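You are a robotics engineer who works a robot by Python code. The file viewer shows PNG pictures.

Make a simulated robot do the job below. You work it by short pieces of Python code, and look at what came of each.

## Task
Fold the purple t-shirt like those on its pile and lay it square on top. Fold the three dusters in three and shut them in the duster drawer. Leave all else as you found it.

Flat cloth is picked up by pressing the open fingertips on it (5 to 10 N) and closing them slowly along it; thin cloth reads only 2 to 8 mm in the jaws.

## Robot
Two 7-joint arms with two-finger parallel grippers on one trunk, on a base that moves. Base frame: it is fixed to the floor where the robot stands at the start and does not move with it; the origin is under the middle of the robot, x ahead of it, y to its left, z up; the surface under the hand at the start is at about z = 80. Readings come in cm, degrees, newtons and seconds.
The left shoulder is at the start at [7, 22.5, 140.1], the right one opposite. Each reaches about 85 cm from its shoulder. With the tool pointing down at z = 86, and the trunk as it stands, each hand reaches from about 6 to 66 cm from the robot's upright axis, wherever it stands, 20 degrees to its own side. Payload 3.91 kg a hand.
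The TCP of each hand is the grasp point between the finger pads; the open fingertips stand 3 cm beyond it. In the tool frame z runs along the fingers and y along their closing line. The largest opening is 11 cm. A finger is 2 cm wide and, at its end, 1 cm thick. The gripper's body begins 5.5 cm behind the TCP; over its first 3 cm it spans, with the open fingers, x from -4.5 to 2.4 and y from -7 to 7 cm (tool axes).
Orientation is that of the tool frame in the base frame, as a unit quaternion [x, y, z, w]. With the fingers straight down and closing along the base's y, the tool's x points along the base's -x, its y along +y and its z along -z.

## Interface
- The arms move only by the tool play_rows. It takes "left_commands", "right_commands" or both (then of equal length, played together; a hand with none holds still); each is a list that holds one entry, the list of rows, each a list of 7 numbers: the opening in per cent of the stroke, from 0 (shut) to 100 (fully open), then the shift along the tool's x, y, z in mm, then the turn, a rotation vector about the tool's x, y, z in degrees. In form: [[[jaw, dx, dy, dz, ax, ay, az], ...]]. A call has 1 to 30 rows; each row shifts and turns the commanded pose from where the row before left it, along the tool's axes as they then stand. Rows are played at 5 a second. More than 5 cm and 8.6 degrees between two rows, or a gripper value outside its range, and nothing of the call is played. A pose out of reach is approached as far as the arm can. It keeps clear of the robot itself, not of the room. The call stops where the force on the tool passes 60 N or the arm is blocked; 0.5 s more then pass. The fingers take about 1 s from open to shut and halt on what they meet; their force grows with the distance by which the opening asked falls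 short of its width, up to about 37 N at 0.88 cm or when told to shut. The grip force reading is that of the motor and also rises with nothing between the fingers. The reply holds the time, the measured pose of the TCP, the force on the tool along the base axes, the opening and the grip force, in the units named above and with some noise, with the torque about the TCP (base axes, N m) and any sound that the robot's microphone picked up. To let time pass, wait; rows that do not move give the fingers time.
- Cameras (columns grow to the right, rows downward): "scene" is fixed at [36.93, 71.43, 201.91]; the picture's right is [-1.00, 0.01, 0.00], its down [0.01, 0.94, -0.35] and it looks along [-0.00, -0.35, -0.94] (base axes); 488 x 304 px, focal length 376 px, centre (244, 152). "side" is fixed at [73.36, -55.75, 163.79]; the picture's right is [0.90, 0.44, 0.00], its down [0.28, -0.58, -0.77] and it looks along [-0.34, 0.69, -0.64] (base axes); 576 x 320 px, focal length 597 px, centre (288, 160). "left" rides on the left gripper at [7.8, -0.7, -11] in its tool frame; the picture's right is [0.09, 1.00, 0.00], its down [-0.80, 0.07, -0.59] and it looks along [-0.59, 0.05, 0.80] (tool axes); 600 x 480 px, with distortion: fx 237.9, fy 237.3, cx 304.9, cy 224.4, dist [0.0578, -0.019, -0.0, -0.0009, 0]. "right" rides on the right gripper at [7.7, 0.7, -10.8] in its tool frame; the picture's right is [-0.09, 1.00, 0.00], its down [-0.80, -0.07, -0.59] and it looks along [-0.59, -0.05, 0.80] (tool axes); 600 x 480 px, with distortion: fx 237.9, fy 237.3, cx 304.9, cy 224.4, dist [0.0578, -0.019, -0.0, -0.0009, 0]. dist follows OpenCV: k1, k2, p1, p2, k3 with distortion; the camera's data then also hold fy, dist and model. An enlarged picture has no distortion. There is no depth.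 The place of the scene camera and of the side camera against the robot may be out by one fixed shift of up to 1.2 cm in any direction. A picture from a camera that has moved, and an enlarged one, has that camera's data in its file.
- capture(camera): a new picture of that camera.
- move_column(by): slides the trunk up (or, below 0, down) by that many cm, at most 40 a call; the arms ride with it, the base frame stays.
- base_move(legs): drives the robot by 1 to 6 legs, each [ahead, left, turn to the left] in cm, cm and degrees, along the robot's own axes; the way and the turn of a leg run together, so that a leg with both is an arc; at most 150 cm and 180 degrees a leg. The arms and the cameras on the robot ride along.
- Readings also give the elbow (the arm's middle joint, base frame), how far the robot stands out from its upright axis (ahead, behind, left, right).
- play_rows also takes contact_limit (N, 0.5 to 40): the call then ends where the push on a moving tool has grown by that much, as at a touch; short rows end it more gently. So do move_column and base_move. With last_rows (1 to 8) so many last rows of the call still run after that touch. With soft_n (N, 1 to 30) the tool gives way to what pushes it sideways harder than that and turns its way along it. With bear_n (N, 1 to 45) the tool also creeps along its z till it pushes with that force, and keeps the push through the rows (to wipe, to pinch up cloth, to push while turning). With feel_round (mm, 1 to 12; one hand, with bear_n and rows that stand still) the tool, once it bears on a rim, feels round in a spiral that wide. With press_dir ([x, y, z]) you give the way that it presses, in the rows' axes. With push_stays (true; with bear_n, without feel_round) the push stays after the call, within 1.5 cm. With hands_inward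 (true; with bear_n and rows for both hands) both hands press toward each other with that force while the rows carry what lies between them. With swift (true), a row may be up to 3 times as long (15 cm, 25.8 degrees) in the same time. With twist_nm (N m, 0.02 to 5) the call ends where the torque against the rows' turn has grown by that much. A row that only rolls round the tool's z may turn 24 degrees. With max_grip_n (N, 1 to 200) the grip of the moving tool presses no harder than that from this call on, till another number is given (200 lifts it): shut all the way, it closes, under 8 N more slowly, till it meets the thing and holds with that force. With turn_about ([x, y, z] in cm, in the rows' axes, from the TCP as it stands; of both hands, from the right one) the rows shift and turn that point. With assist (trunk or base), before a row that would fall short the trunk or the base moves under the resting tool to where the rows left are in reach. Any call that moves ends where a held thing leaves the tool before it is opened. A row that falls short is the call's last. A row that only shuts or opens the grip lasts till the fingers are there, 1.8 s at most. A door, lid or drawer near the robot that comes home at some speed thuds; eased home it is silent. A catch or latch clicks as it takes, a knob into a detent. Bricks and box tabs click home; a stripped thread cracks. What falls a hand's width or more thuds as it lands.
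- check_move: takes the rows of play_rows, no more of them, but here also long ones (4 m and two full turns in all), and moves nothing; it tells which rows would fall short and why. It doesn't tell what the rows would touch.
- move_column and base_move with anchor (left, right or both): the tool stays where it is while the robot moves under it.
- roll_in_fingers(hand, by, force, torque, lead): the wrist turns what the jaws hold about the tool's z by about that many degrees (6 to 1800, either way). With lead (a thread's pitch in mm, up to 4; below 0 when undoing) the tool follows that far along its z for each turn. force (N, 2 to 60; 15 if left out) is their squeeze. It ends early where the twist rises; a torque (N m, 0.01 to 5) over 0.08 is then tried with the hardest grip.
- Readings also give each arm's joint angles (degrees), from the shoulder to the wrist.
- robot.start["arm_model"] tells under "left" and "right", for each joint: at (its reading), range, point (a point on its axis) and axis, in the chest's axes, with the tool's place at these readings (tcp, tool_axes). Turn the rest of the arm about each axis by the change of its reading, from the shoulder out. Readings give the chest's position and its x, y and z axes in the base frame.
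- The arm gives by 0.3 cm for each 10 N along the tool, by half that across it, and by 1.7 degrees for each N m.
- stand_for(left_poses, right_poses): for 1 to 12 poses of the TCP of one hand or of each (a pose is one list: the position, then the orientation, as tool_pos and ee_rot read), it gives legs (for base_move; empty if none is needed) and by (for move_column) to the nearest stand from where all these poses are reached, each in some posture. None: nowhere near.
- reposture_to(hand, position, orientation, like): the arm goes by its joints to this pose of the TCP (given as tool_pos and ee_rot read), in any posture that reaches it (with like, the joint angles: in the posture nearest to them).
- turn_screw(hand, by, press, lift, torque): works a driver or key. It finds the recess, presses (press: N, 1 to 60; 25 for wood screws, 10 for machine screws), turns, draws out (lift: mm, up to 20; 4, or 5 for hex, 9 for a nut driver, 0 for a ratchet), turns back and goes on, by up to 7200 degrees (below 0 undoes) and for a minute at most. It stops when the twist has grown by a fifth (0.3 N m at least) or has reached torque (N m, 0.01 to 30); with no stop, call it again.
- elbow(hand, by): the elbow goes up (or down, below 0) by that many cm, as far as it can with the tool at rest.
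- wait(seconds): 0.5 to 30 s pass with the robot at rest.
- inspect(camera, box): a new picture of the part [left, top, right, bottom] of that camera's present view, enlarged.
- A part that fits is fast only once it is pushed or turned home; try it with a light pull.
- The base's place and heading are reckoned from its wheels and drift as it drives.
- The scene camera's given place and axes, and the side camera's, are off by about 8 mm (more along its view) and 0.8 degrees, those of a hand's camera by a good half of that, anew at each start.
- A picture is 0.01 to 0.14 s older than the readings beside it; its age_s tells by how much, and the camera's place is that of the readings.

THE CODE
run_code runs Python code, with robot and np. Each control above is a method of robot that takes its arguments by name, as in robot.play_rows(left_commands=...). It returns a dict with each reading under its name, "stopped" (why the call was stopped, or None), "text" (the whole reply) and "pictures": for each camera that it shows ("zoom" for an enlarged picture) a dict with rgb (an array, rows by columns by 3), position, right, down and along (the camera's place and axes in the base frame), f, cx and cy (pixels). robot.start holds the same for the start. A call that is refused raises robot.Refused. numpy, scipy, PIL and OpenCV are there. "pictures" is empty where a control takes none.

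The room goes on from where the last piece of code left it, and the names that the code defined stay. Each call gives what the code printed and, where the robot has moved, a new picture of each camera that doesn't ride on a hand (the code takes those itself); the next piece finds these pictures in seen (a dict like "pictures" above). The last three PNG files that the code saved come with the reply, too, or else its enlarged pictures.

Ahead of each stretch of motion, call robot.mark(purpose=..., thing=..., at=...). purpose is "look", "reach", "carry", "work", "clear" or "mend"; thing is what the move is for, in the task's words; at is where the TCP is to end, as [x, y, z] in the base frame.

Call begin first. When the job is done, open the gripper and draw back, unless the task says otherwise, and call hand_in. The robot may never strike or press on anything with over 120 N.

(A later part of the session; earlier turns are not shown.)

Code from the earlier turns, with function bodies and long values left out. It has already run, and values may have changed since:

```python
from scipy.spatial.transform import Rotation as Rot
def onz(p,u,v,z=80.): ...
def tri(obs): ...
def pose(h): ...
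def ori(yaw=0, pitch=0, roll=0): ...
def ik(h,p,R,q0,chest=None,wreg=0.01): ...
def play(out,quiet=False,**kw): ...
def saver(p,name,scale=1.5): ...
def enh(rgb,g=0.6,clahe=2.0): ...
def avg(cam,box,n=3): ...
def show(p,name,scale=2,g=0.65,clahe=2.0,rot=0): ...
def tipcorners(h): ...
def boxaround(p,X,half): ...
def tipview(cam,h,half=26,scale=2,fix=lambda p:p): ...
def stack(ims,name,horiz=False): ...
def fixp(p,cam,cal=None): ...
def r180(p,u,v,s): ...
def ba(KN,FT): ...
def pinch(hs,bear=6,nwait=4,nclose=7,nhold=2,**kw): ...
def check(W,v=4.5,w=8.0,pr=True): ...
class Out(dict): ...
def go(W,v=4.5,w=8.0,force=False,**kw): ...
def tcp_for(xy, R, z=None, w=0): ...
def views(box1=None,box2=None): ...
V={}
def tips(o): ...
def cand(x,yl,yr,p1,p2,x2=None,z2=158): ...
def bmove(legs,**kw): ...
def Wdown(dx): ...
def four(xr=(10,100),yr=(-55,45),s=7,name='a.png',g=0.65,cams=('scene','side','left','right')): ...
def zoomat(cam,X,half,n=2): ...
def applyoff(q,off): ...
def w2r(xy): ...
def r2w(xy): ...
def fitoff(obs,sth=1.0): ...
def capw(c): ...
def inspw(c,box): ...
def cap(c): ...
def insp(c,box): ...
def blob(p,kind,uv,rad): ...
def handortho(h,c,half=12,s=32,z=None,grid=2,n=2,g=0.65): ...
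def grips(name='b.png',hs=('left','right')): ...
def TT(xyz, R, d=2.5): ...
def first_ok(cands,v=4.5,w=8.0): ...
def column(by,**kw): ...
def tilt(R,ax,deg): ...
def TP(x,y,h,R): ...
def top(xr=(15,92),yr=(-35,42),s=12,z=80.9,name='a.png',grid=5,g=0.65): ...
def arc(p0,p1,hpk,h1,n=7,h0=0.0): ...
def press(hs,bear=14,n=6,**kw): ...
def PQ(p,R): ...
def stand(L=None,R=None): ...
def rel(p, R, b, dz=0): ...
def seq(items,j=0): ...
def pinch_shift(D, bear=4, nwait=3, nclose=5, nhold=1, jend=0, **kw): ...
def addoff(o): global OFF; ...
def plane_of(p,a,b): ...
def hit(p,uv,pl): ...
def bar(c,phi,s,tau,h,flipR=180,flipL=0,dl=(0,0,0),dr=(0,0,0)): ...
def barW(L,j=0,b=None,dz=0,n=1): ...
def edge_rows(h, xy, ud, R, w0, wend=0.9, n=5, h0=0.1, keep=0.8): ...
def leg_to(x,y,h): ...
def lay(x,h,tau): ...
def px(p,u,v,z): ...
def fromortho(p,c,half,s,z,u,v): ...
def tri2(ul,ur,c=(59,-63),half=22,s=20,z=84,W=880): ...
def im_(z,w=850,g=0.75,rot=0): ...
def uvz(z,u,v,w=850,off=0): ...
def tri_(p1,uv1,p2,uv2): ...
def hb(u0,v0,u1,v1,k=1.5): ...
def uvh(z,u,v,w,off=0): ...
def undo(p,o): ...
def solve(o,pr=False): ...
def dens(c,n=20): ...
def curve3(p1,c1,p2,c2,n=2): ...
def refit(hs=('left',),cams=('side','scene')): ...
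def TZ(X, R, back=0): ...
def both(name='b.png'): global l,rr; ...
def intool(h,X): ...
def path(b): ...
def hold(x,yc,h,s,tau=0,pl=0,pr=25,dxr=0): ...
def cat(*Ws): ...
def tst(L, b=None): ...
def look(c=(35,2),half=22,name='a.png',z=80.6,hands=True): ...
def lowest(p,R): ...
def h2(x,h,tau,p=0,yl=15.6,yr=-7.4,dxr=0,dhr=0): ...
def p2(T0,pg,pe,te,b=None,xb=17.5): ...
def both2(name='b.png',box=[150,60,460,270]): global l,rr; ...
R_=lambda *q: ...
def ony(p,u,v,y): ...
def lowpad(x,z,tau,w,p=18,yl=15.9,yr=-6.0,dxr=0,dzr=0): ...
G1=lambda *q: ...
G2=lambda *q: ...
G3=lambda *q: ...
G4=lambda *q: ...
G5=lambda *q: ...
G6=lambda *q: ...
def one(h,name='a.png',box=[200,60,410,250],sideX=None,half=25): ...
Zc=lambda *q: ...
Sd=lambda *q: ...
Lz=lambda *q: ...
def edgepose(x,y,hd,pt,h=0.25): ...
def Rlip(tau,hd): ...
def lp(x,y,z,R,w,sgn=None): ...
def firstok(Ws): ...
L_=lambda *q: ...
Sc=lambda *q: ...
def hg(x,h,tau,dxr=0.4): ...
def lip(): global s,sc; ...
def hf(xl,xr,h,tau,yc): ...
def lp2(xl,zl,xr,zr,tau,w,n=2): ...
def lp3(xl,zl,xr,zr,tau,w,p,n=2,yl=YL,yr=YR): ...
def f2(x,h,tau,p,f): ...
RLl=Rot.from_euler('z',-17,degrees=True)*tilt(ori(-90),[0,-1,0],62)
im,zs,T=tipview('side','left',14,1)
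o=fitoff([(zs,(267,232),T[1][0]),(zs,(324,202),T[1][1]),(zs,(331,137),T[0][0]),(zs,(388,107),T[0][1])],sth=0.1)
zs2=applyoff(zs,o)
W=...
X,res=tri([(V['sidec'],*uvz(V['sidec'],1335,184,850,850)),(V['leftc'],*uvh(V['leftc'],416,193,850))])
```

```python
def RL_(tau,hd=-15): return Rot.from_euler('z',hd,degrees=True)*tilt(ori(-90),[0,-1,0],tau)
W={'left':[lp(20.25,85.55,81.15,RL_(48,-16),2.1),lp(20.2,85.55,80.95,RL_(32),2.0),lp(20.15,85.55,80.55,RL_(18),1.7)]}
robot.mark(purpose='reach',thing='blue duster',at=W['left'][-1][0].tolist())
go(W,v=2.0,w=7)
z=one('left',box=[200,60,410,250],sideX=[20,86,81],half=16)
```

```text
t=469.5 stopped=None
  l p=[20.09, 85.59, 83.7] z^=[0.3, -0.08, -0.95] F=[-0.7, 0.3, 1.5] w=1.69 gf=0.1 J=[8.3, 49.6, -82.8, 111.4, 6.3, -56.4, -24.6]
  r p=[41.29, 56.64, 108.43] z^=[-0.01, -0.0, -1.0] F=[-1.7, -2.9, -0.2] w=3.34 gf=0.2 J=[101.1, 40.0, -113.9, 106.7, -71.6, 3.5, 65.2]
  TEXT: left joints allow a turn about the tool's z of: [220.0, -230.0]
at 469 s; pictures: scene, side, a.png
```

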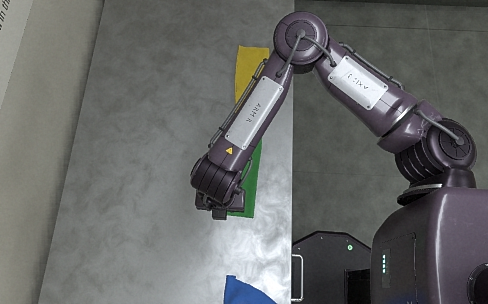

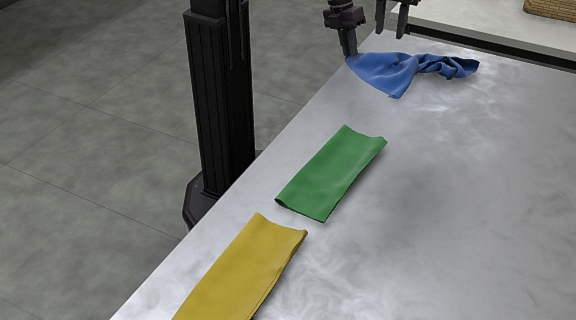

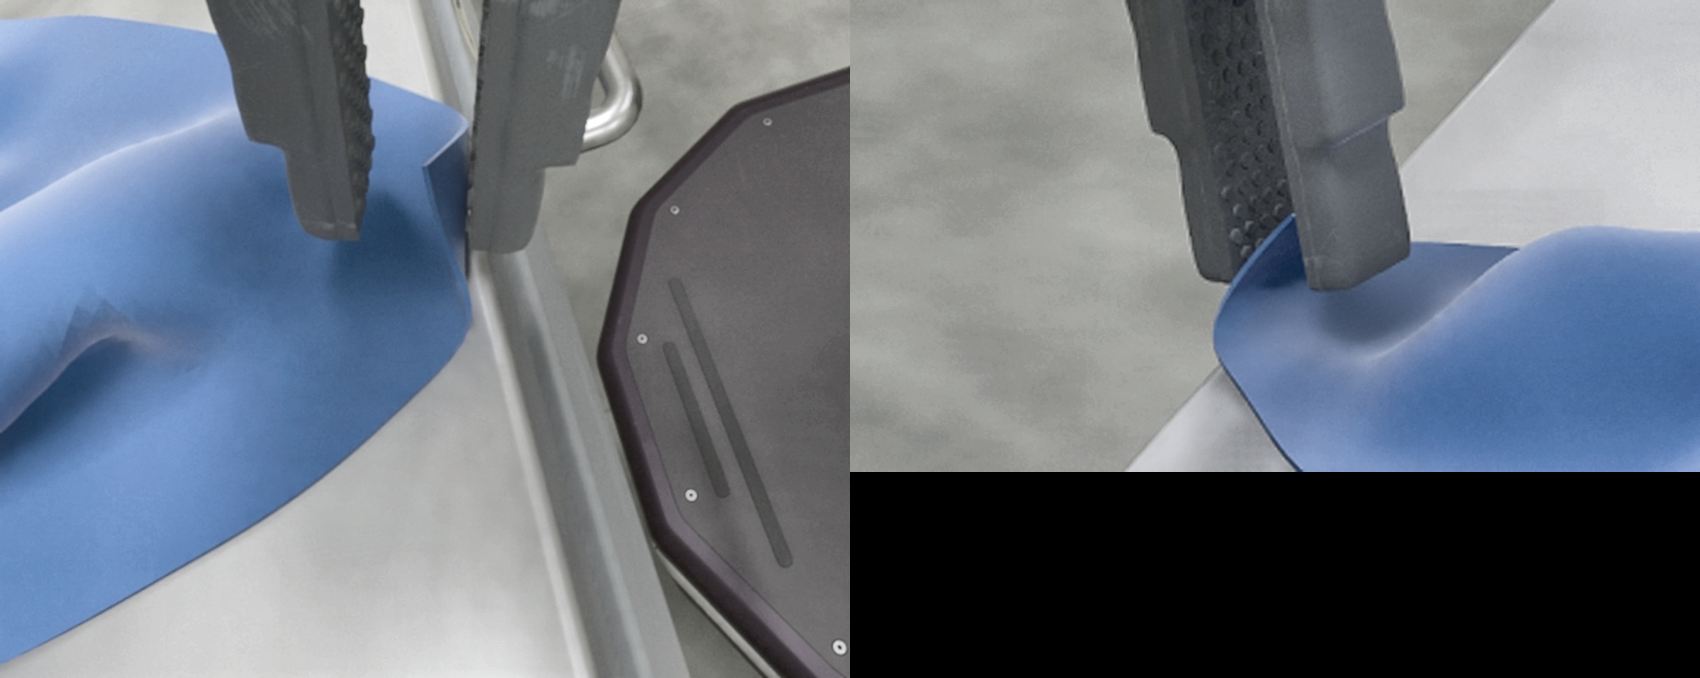

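```python
a=lp(20.3,85.55,80.55,RL_(18),0.2)
W={'left':[(a[0],a[1],0,4),(a[0],a[1],0,4)]}
robot.mark(purpose='reach',thing='blue duster',at=a[0].tolist())
r=go(W,max_grip_n=14)
z=one('left',box=[200,60,410,250],sideX=[20,86,81],half=16)
R0=ori(-90)
WL={'left':[(TP(21.5,85.3,4,RL_(14,-12)),RL_(14,-12),0),(TP(26,84.5,13,RL_(6,-6)),RL_(6,-6),0),(TP(31,83.5,26,R0),R0,0),(TP(34,83,40,R0),R0,0),(None,None,0,3)]}
print(check(WL,v=3.5))
```

```text
t=471.1 stopped=None
  l p=[19.49, 85.71, 83.36] z^=[0.3, -0.08, -0.95] F=[1.1, 1.0, 2.4] w=0.2 gf=22.8 J=[7.9, 49.6, -83.3, 111.0, 7.0, -56.0, -24.9]
  r p=[41.28, 56.64, 108.44] z^=[-0.0, -0.0, -1.0] F=[-1.4, -1.8, 0.4] w=3.34 gf=0.1 J=[101.1, 40.0, -113.9, 106.6, -71.6, 3.5, 65.2]
  TEXT: left joints allow a turn about the tool's z of: [220.0, -240.0]
CHECK: every row is in reach
True
at 471 s; pictures: scene, side, a.png
```

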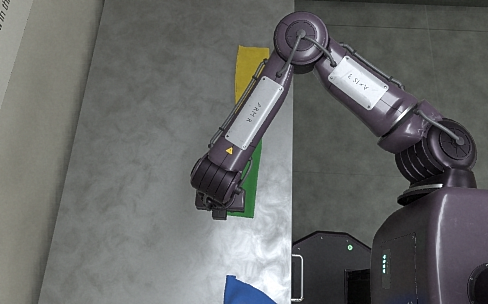

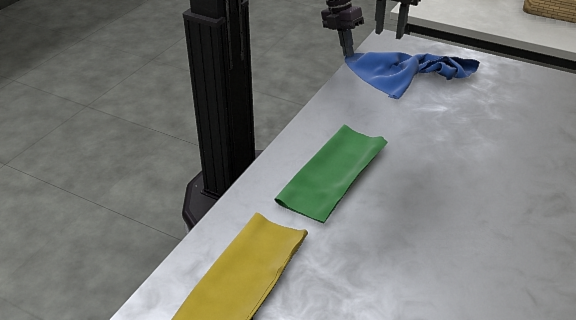

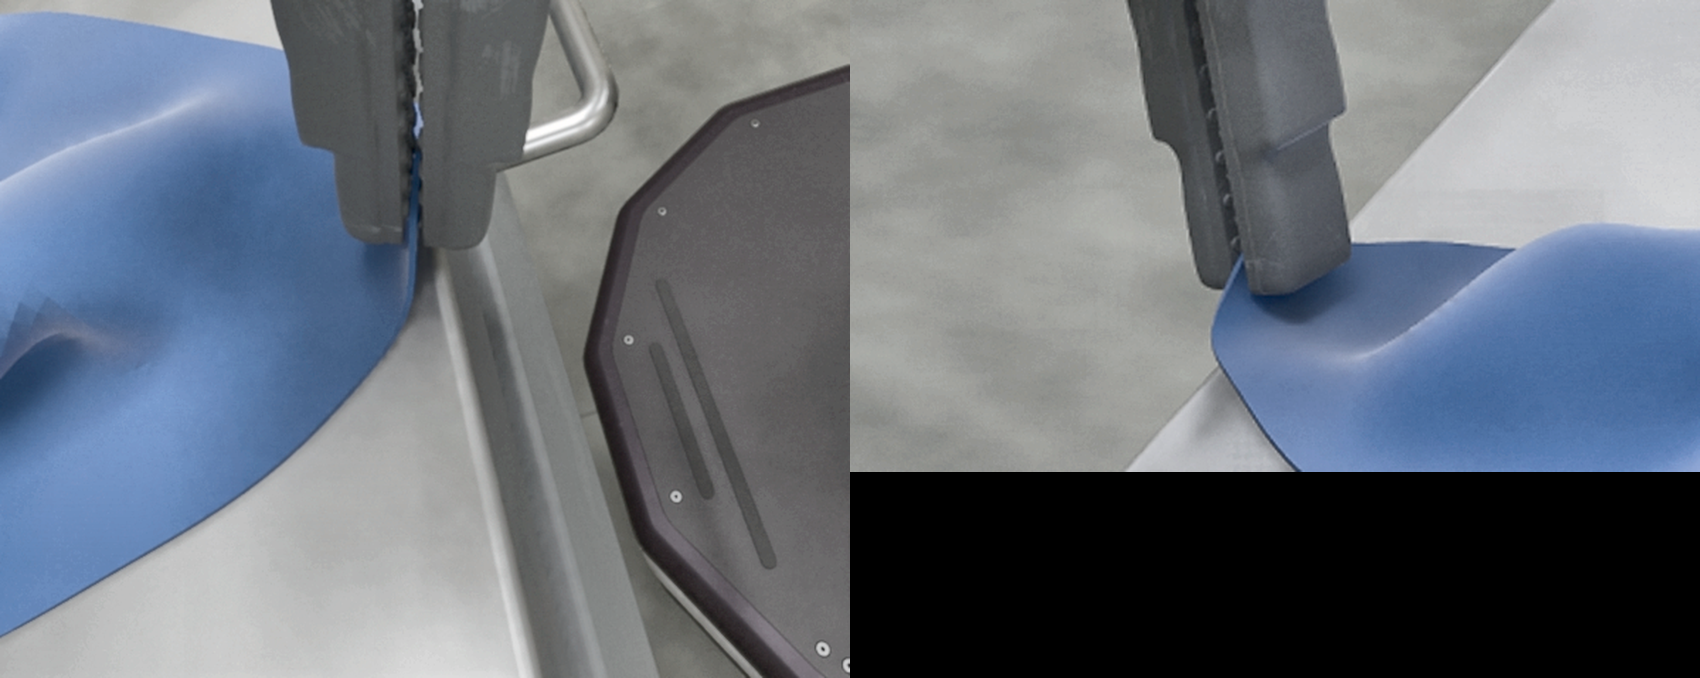

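```python
WL={'left':[(TP(21.5,85.3,4,RL_(14,-12)),RL_(14,-12),0),(TP(26,84.0,13,RL_(6,-6)),RL_(6,-6),0),(TP(31,81.5,26,R0),R0,0),(TP(34,78,40,R0),R0,0),(None,None,0,4)]}
robot.mark(purpose='work',thing='blue duster',at=WL['left'][3][0].tolist())
r=go(WL,v=3.5)
s=avg('side',[270,0,480,130],2); V['s']=s
l=avg('left',[60,0,540,300],2); rr=avg('right',[0,0,600,400],2)
im_(s,1200,0.6).save('a.png'); stack([im_(l,850,0.6,180),im_(rr,850,0.6,180)],'b.png',True)
```

```text
t=477.0 stopped=None
  l p=[33.88, 77.88, 123.29] z^=[0.0, 0.0, -1.0] F=[1.0, 0.1, 1.9] w=0.2 gf=15.2 J=[128.0, 21.7, -109.3, 118.6, -69.1, 28.4, 95.9]
  r p=[41.3, 56.56, 108.42] z^=[-0.0, 0.0, -1.0] F=[-0.9, -1.1, -1.3] w=3.34 gf=0.1 J=[101.3, 40.2, -113.8, 107.0, -71.7, 3.5, 65.4]
  TEXT: left joints allow a turn about the tool's z of: [290.0, -80.0]
at 477 s; pictures: scene, side, a.png, b.png
```

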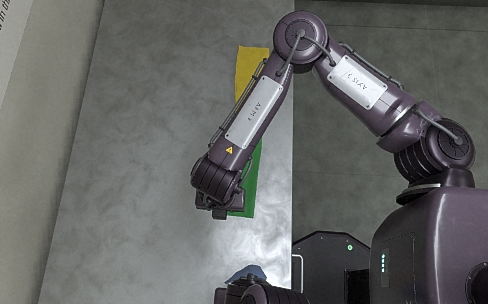

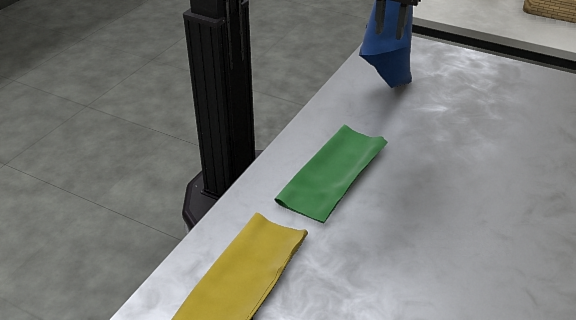

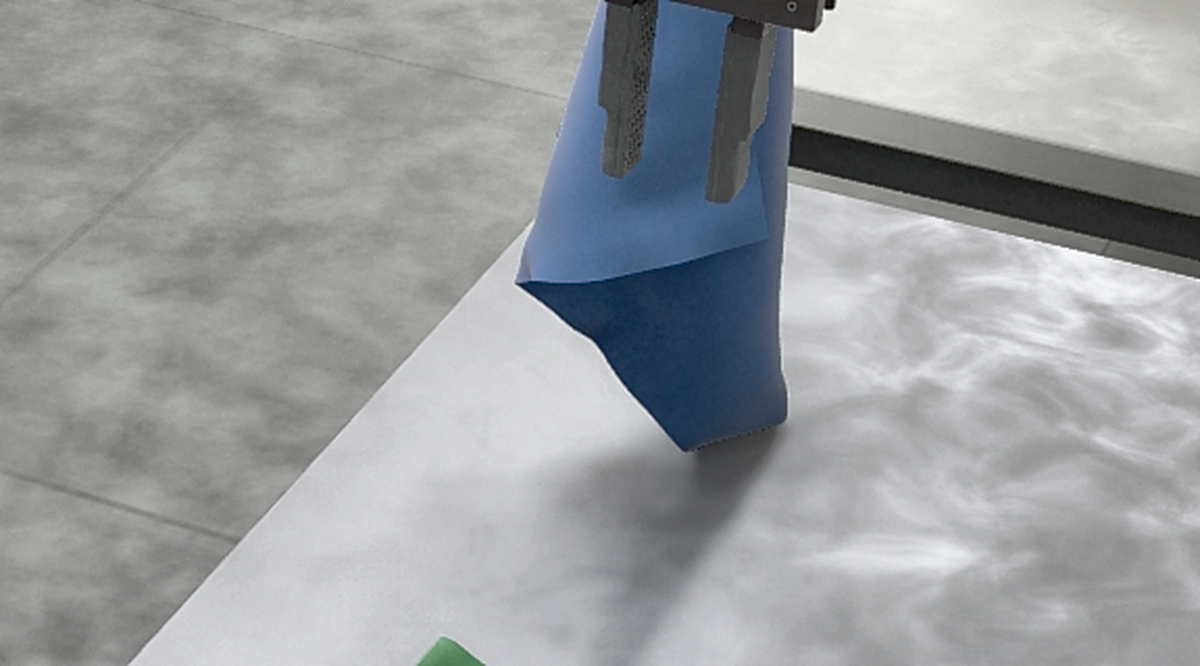

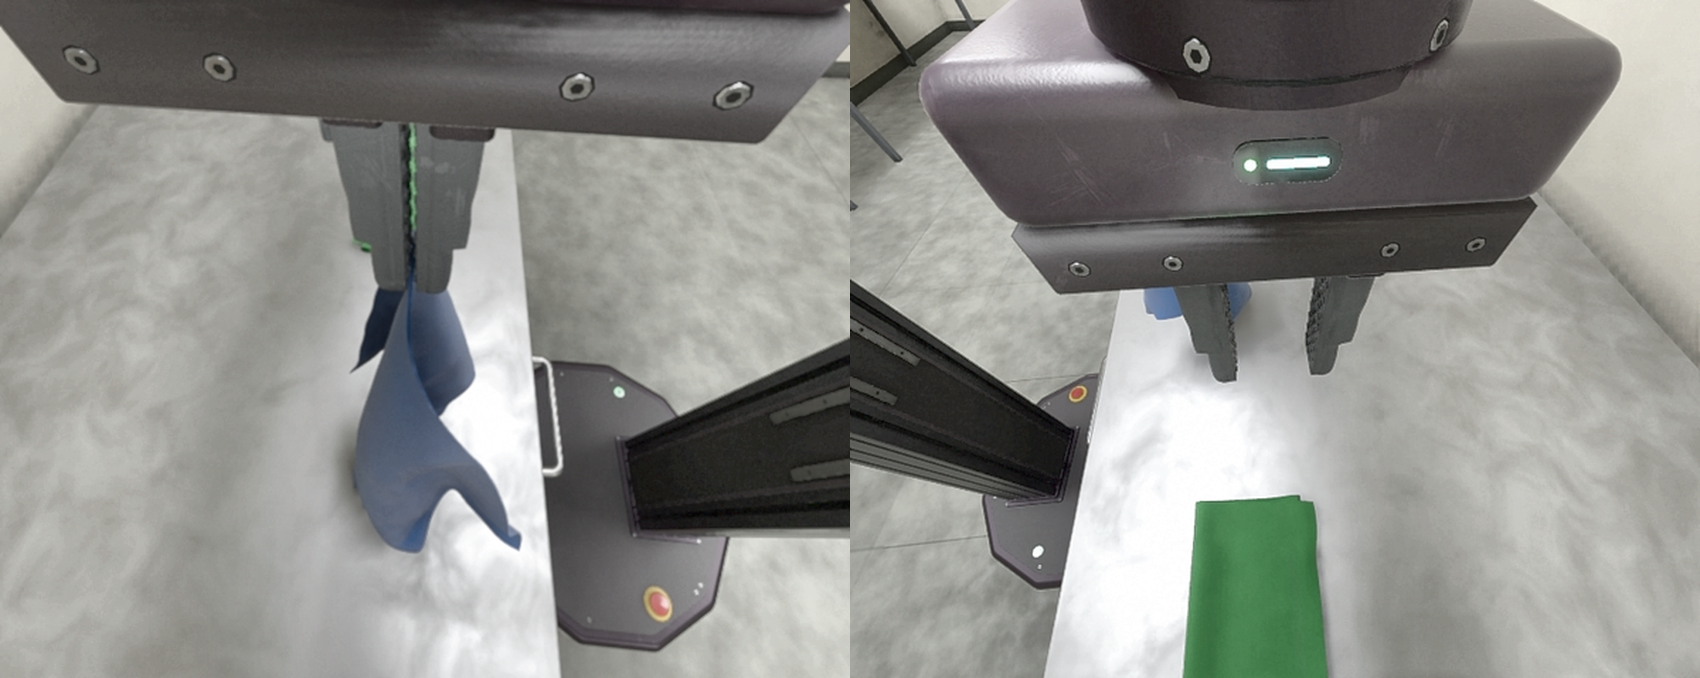

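```python
X,res=tri([(s,*uvz(s,767,240,1200)),(l,*uvh(l,350,372,850))]); print(X.round(2),np.round(res,2),np.linalg.norm(intool('left',X)))
lz=avg('left',[235,30,365,175],3); V['lz']=lz
sc=zoomat('scene',[34,70,95],30,3)
stack([im_(lz,850,0.6,180),im_(sc,850,0.6)],'a.png',True)
```

```text
[40.03 74.12 93.85] [0.38 0.38] 27.402005186295693
at 481 s; pictures: a.png
```

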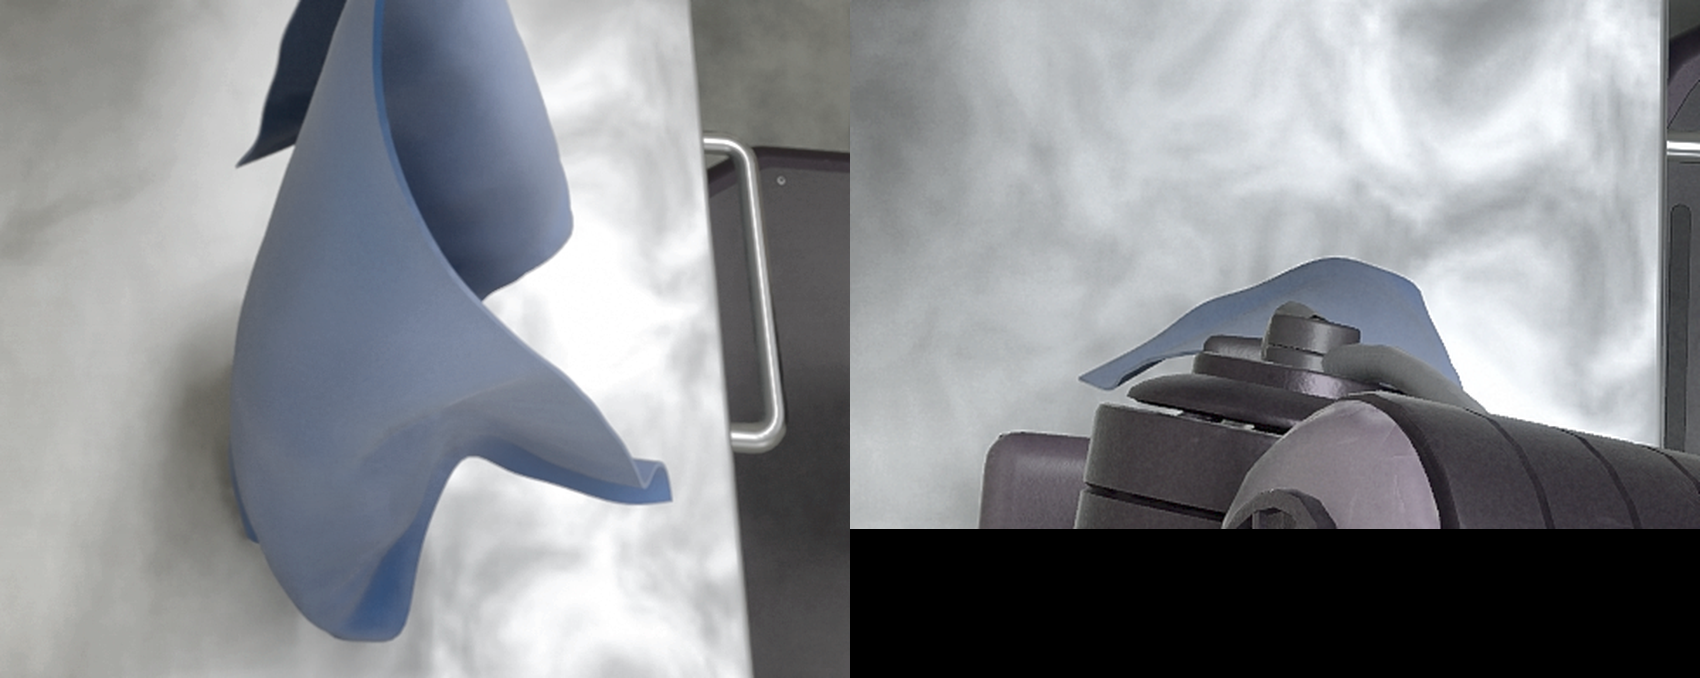

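```python
ks=[k for k,v in globals().items() if isinstance(v,Rot)]
for k in ks[-25:]:
    v=globals()[k]
    if v.single: print(k,'z',v.apply([0,0,1]).round(2),'x',v.apply([1,0,0]).round(2),'y',v.apply([0,1,0]).round(2))
print(list(globals())[-70:])
X,res=tri([(s,*uvz(s,767,240,1200)),(lz,*uvh(lz,237,167,850)),(sc,*uvz(sc,1079,379,850,850))]); print(X.round(2),np.round(res,2))
```

```text
Rr2 z [ 0.  0. -1.] x [0.98 0.17 0.  ] y [ 0.17 -0.98  0.  ]
Rl1 z [ 0.07 -0.   -1.  ] x [-1.    0.07 -0.07] y [0.07 1.   0.  ]
Rr1 z [ 0.  0. -1.] x [ 0.77 -0.64  0.  ] y [-0.64 -0.77  0.  ]
Ri z [ 0.04  0.14 -0.99] x [-1.   -0.03 -0.04] y [-0.04  0.99  0.14]
RA z [ 0.   -0.57 -0.82] x [-1.  0.  0.] y [ 0.    0.82 -0.57]
R90 z [ 0.  0. -1.] x [-0.  1.  0.] y [1. 0. 0.]
Rm z [ 0.42 -0.06 -0.91] x [ 0.14  0.99 -0.  ] y [ 0.9  -0.13  0.42]
Rl0 z [ 0.  0. -1.] x [-1.  0.  0.] y [0. 1. 0.]
Rlm z [ 0.  0. -1.] x [-0.71  0.71  0.  ] y [0.71 0.71 0.  ]
Rrm z [ 0.63  0.53 -0.57] x [-0.44 -0.37 -0.82] y [-0.64  0.77  0.  ]
Rg z [ 0.98 -0.14 -0.14] x [-0.14  0.02 -0.99] y [0.14 0.99 0.  ]
Rc z [ 0. -0. -1.] x [-0.01  1.   -0.  ] y [1.   0.01 0.  ]
Rg2 z [ 0.99 -0.05 -0.1 ] x [-0.12 -0.57 -0.81] y [-0.02  0.82 -0.57]
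RgR z [ 0.56  0.42 -0.71] x [ 0.26 -0.91 -0.33] y [-0.79  0.   -0.62]
R_g z [ 0.56  0.43 -0.71] x [ 0.26 -0.9  -0.33] y [-0.79 -0.   -0.62]
R2 z [ 0.  0. -1.] x [ 0.01 -1.    0.  ] y [-1.   -0.01  0.  ]
Rv z [ 0.  0. -1.] x [-0.03 -1.    0.  ] y [-1.    0.03  0.  ]
Rq z [ 0.84  0.27 -0.47] x [ 0.31 -0.95 -0.  ] y [-0.45 -0.15 -0.88]
Rlm_ z [ 0.16 -0.58 -0.8 ] x [-0.21  0.77 -0.6 ] y [0.97 0.26 0.  ]
R0 z [ 0.  0. -1.] x [-0.  1.  0.] y [1. 0. 0.]
R_l z [ 0.55 -0.43 -0.71] x [ 0.27  0.9  -0.34] y [ 0.79 -0.    0.62]
R_r z [ 0.55  0.44 -0.71] x [ 0.27 -0.9  -0.34] y [-0.79 -0.01 -0.62]
Rd z [ 0.  0. -1.] x [-0.47  0.88  0.  ] y [0.88 0.47 0.  ]
Re z [ 0.  0. -1.] x [-0.  1.  0.] y [1. 0. 0.]
RLl z [ 0.84 -0.26 -0.47] x [ 0.29  0.96 -0.  ] y [ 0.45 -0.14  0.88]
['P_', 'RgR', 'R_g', 'p2_', 'R2', 'g2', 'g3', 'bl', 'G1', 'G3', 'g4', 'g5', 'g6', 'g7', 'G4', 'G5', 'G6', 'one', 'Rv', 'Zc', 'Sd', 'lz', 'Lz', 'edgepose', 'drag', 'h0', 'Atip', 'At', 'Rlip', 'tau', 'Rq', 'g', 'lp', 'firstok', 'Ws', 'pp', 'E', 'ax', 'rel_', 'opts', 'Ep', 'Rlm_', 'Wt', 'Sc', 'Gp', 'cv', 'R0', 'hg', 'hf', 'p_l', 'R_l', 'p_r', 'R_r', 'YL', 'YR', 'D', 'lp2', 'scl', 'scr', 'sl', 'sr', 'lp3', 'f2', 'Rd', 'Re', '_i', 'RLl', 'RL_', 'WL', 'ks']
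[39.87 73.76 93.94] [0.13 0.23 0.15]
at 481 s; pictures: none, as the robot has not moved
```

```python
Rl_=ori(-180); Rg=ori(120,58)
C=np.array([29.8,72.0,93.9])
W={'left':[(TP(34,78,40,ori(-135)),ori(-135),0),(TP(34,78,40,Rl_),Rl_,0),(None,None,0,3)],
   'right':[(np.array([38,59,104.]),ori(105,28),30),(TZ(C,Rg,6),Rg,30),(None,None,30,3)]}
print(check(W,v=3.5,w=7))
W2={'left':W['left']+[(None,None,0)],'right':W['right']+[(TZ(C,Rg,-2),Rg,30)]}
ok=check(W2,v=3.5,w=7)
if ok:
    robot.mark(purpose='reach',thing='blue duster',at=W['right'][1][0].tolist())
    go(W,v=3.5,w=7)
    l=avg('left',[150,20,460,270],2); rr=avg('right',[150,60,460,310],2)
    stack([im_(l,850,0.6,180),im_(rr,850,0.6,180)],'b.png',True)
```

```text
CHECK: every row is in reach
True
CHECK: every row is in reach
t=486.8 stopped=None
  l p=[34.01, 78.01, 123.34] z^=[0.01, -0.0, -1.0] F=[0.4, -0.1, 1.5] w=0.2 gf=15.4 J=[136.2, 19.1, -117.9, 120.0, -58.7, 31.7, 8.6]
  r p=[33.64, 65.4, 98.63] z^=[-0.43, 0.73, -0.53] F=[-2.5, -2.7, -1.2] w=3.34 gf=0.1 J=[74.4, 43.1, -115.6, 88.9, -35.4, 44.7, 20.9]
  TEXT: left joints allow a turn about the tool's z of: [190.0, -170.0] | right joints allow a turn about the tool's z of: [170.0, -210.0]
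at 487 s; pictures: scene, side, b.png
```

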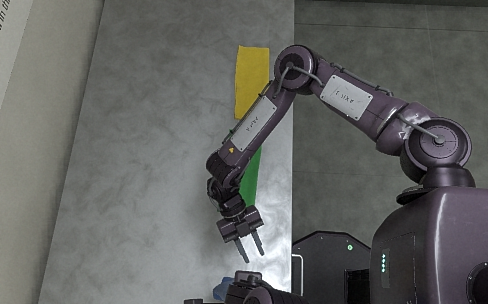

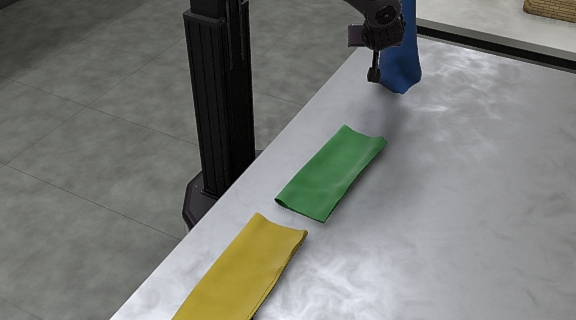

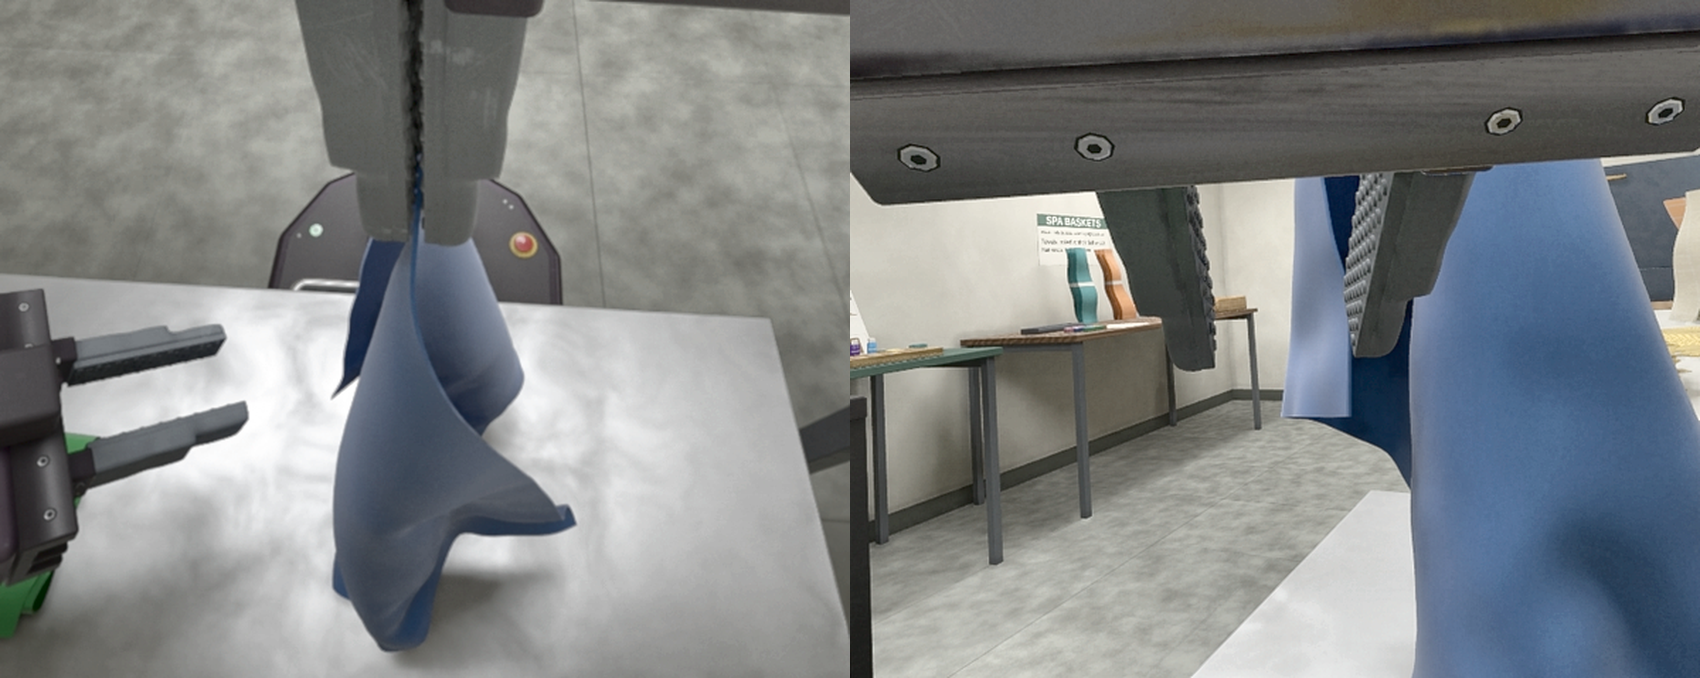

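```python
X,res=tri([(l,*uvh(l,331,399,850)),(rr,*uvh(rr,1351,417,850,850))]); print(X.round(2),np.round(res,2),'in right tool',intool('right',X).round(2))
Ctip=X
# sheet nearest edge
c1=[uvh(rr,u,v,850,850) for u,v in [(1351,417),(1330,417),(1310,416),(1290,416),(1281,416)]]
c2=[uvh(l,u,v,850) for u,v in [(331,399),(345,390),(355,378),(365,350),(380,300),(400,250)]]
print(curve3(rr,c1,l,c2,1).round(2))
c1=[uvh(rr,u,v,850,850) for u,v in [(1351,417),(1349,370),(1346,300),(1340,250),(1332,210),(1328,178)]]
c2=[uvh(l,u,v,850) for u,v in [(331,399),(343,375),(345,355),(350,320),(360,280),(370,240)]]
print(curve3(rr,c1,l,c2,1).round(2))
```

```text
[32.09 72.39 93.47] [0.18 0.18] in right tool [ 0.75 -2.19  5.51]
[[3.156e+01 7.325e+01 9.331e+01 1.000e-02]
 [3.063e+01 7.370e+01 9.319e+01 3.000e-02]
 [2.979e+01 7.389e+01 9.316e+01 0.000e+00]
 [2.889e+01 7.409e+01 9.310e+01 6.000e-02]
 [2.854e+01 7.412e+01 9.308e+01 1.000e-02]]
[[3.1840e+01 7.2590e+01 9.3460e+01 2.0000e-02]
 [3.1720e+01 7.2980e+01 9.4850e+01 2.0000e-02]
 [3.1640e+01 7.3450e+01 9.7050e+01 2.0000e-02]
 [3.1480e+01 7.3670e+01 9.8720e+01 1.0000e-02]
 [3.1200e+01 7.3870e+01 1.0011e+02 3.0000e-02]
 [3.1100e+01 7.4020e+01 1.0124e+02 0.0000e+00]]
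at 487 s; pictures: none, as the robot has not moved
```

```python
np.set_printoptions(suppress=True)
C=np.array([32.0,72.5,93.5]); G=np.array([30.75,73.6,94.2])
for hd in (135,128):
    for pt in (85,78,70,60):
        Rg=ori(hd,pt); W={'right':[(TZ(G,Rg,4.5),Rg,28),(TZ(G,Rg,0),Rg,28)]}
        print(hd,pt,check(W,pr=False),round(lowest(TZ(G,Rg,0),Rg),1))
sc=zoomat('scene',[36,72,90],24,3); s=zoomat('side',[34,76,88],45,3)
stack([im_(sc,850,0.6),im_(s,850,0.6)],'a.png',True)
c1=[uvh(rr,u,v,850,850) for u,v in [(1412,320),(1411,400),(1414,480),(1418,560),(1416,670)]]
c2=[uvh(l,u,v,850) for u,v in [(400,255),(375,320),(355,385),(340,440),(333,500),(336,545),(350,590),(370,630),(385,650)]]
print(curve3(rr,c1,l,c2,1).round(2))
```

```text
135 85 True 4.5
135 78 True 6.2
135 70 True 8.3
135 60 True 11.1
128 85 True 4.5
128 78 True 6.2
128 70 True 8.3
128 60 True 11.1
[[33.67 73.87 96.29  0.02]
 [33.48 73.52 93.84  0.05]
 [33.47 73.14 91.5   0.05]
 [33.51 72.77 89.29  0.02]
 [33.32 72.35 86.34  0.01]]
at 490 s; pictures: scene, side, a.png
```

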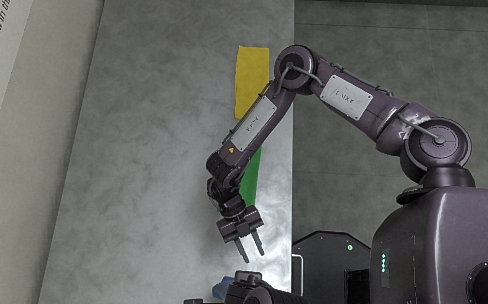

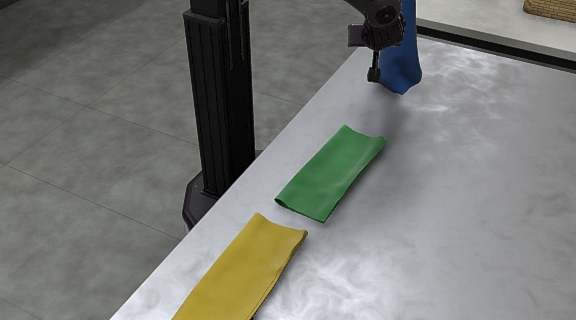

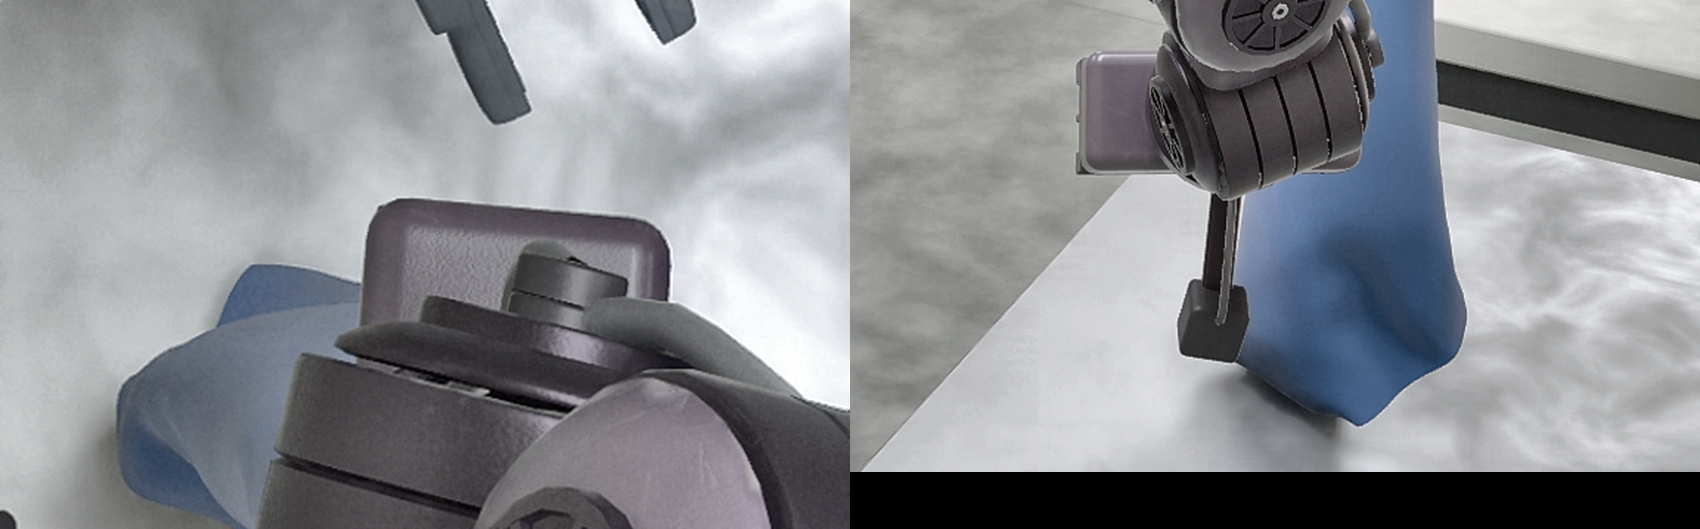

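```python
G=np.array([30.7,73.85,94.1]); Rg=ori(124,78)
W={'right':[(TZ(G,Rg,4.0),Rg,24),(TZ(G,Rg,0),Rg,23,4)]}
robot.mark(purpose='reach',thing='blue duster',at=W['right'][-1][0].tolist())
go(W,v=2,w=6)
l=avg('left',[250,40,460,200],2); rr=avg('right',[200,60,410,250],2)
stack([im_(l,850,0.6,180),im_(rr,850,0.6,180)],'b.png',True)
```

```text
t=491.9 stopped=None
  l p=[34.0, 78.05, 123.33] z^=[0.01, -0.0, -1.0] F=[0.6, 0.0, 1.1] w=0.2 gf=15.1 J=[136.2, 19.1, -117.9, 120.0, -58.7, 31.7, 8.6]
  r p=[32.36, 71.49, 94.71] z^=[-0.54, 0.81, -0.21] F=[-0.4, -1.2, -0.3] w=2.64 gf=0.0 J=[60.4, 26.8, -113.2, 65.6, -29.5, 66.6, 16.9]
  TEXT: right joints allow a turn about the tool's z of: [200.0, -250.0]
at 492 s; pictures: scene, side, b.png
```

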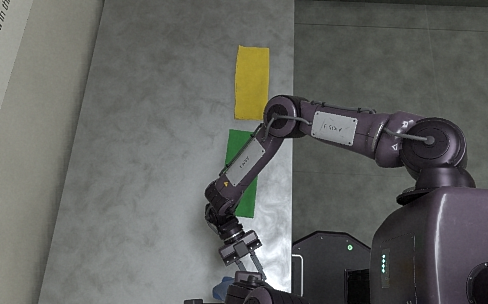

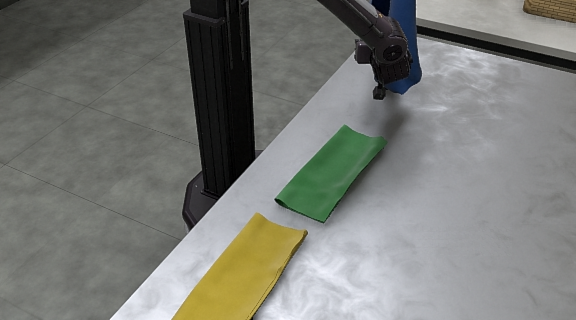

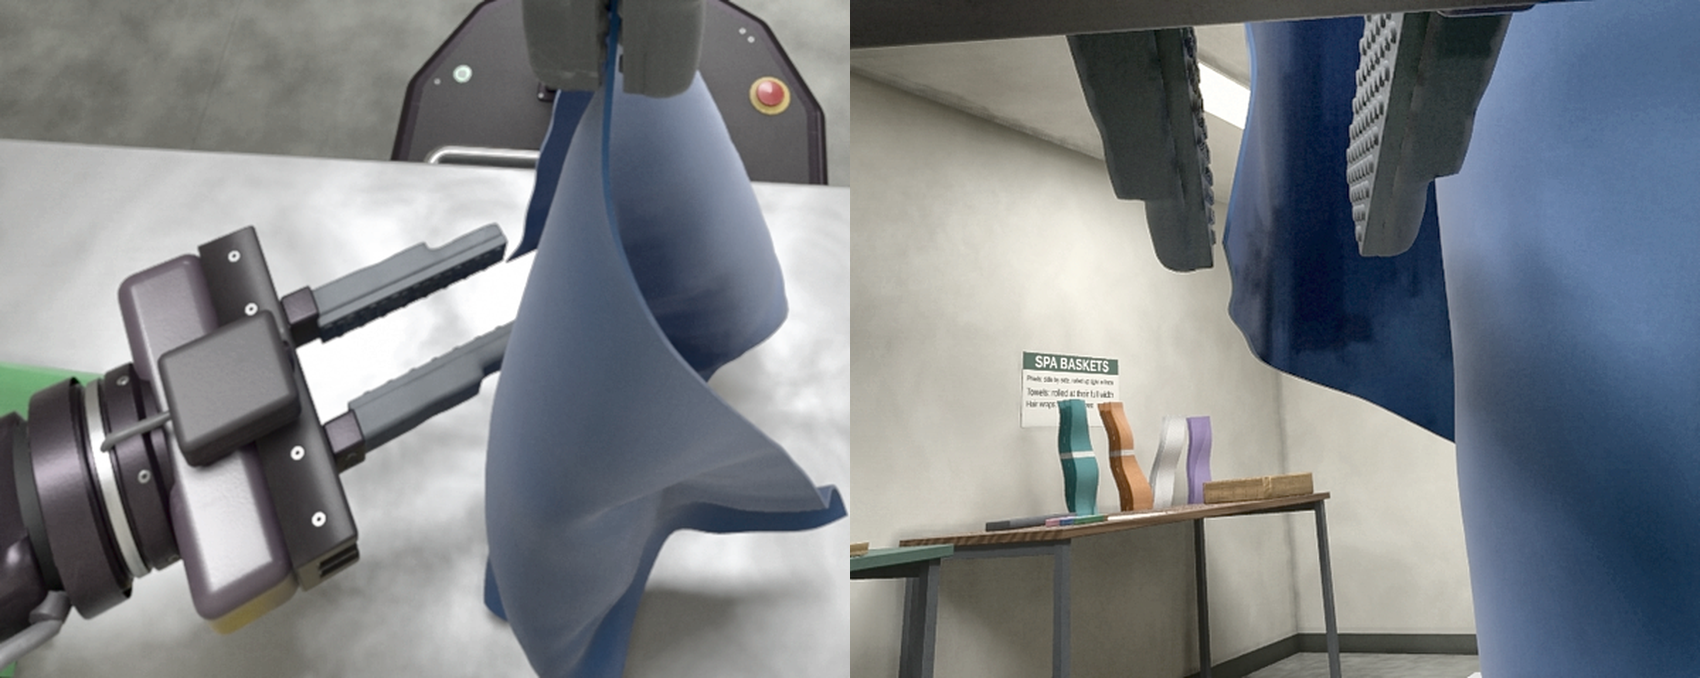

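```python
X,res=tri([(l,*uvh(l,506,262,850)),(rr,*uvh(rr,1224,245,850,850))]); print(X.round(2),np.round(res,2),'in right tool',intool('right',X).round(2))
print(tipcorners('right').round(2))
l2=zoomat('left',X,18,3); r2=zoomat('right',X,75,3)
stack([im_(l2,850,0.6,180),im_(r2,850,0.5,180)],'b.png',True)
```

```text
[29.8  72.97 93.21] [0.07 0.07] in right tool [ 0.91  1.3  -0.09]
[[[29.52 73.37 95.06]
  [29.75 73.01 93.1 ]
  [28.92 72.46 93.1 ]
  [28.68 72.81 95.06]]

 [[31.71 74.84 95.05]
  [31.94 74.48 93.1 ]
  [32.77 75.04 93.09]
  [32.54 75.39 95.05]]]
at 494 s; pictures: b.png
```

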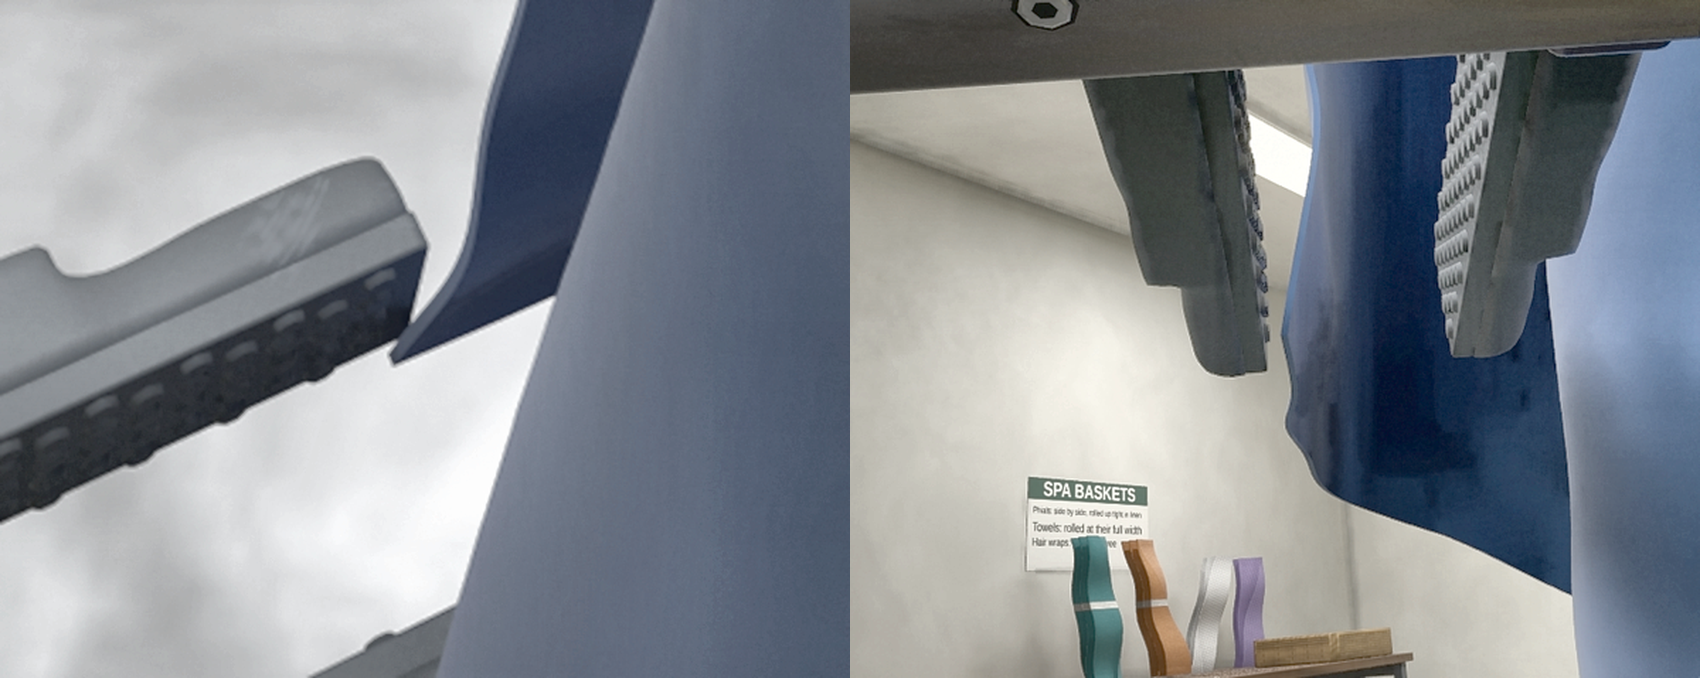

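```python
p,Rc=pose('right')
W={'right':[(p+Rc.apply([0.2,1.0,0.3]),Rc,23,2),(p+Rc.apply([0.3,1.15,1.8]),Rc,20,3)]}
robot.mark(purpose='reach',thing='blue duster',at=W['right'][-1][0].tolist())
go(W,v=2,w=6)
l=zoomat('left',X,24,3); rr=avg('right',[200,60,410,250],2)
stack([im_(l,850,0.6,180),im_(rr,850,0.6,180)],'b.png',True)
```

```text
t=495.1 stopped=None
  l p=[34.0, 78.05, 123.34] z^=[0.01, -0.0, -1.0] F=[0.9, -0.1, 1.1] w=0.2 gf=15.3 J=[136.2, 19.1, -117.9, 120.0, -58.7, 31.7, 8.6]
  r p=[30.52, 72.24, 94.05] z^=[-0.55, 0.81, -0.21] F=[-0.2, -0.4, -1.1] w=2.35 gf=0.1 J=[58.5, 27.3, -112.5, 67.7, -28.8, 64.3, 16.4]
  TEXT: right joints allow a turn about the tool's z of: [190.0, -240.0]
at 495 s; pictures: scene, side, b.png
```

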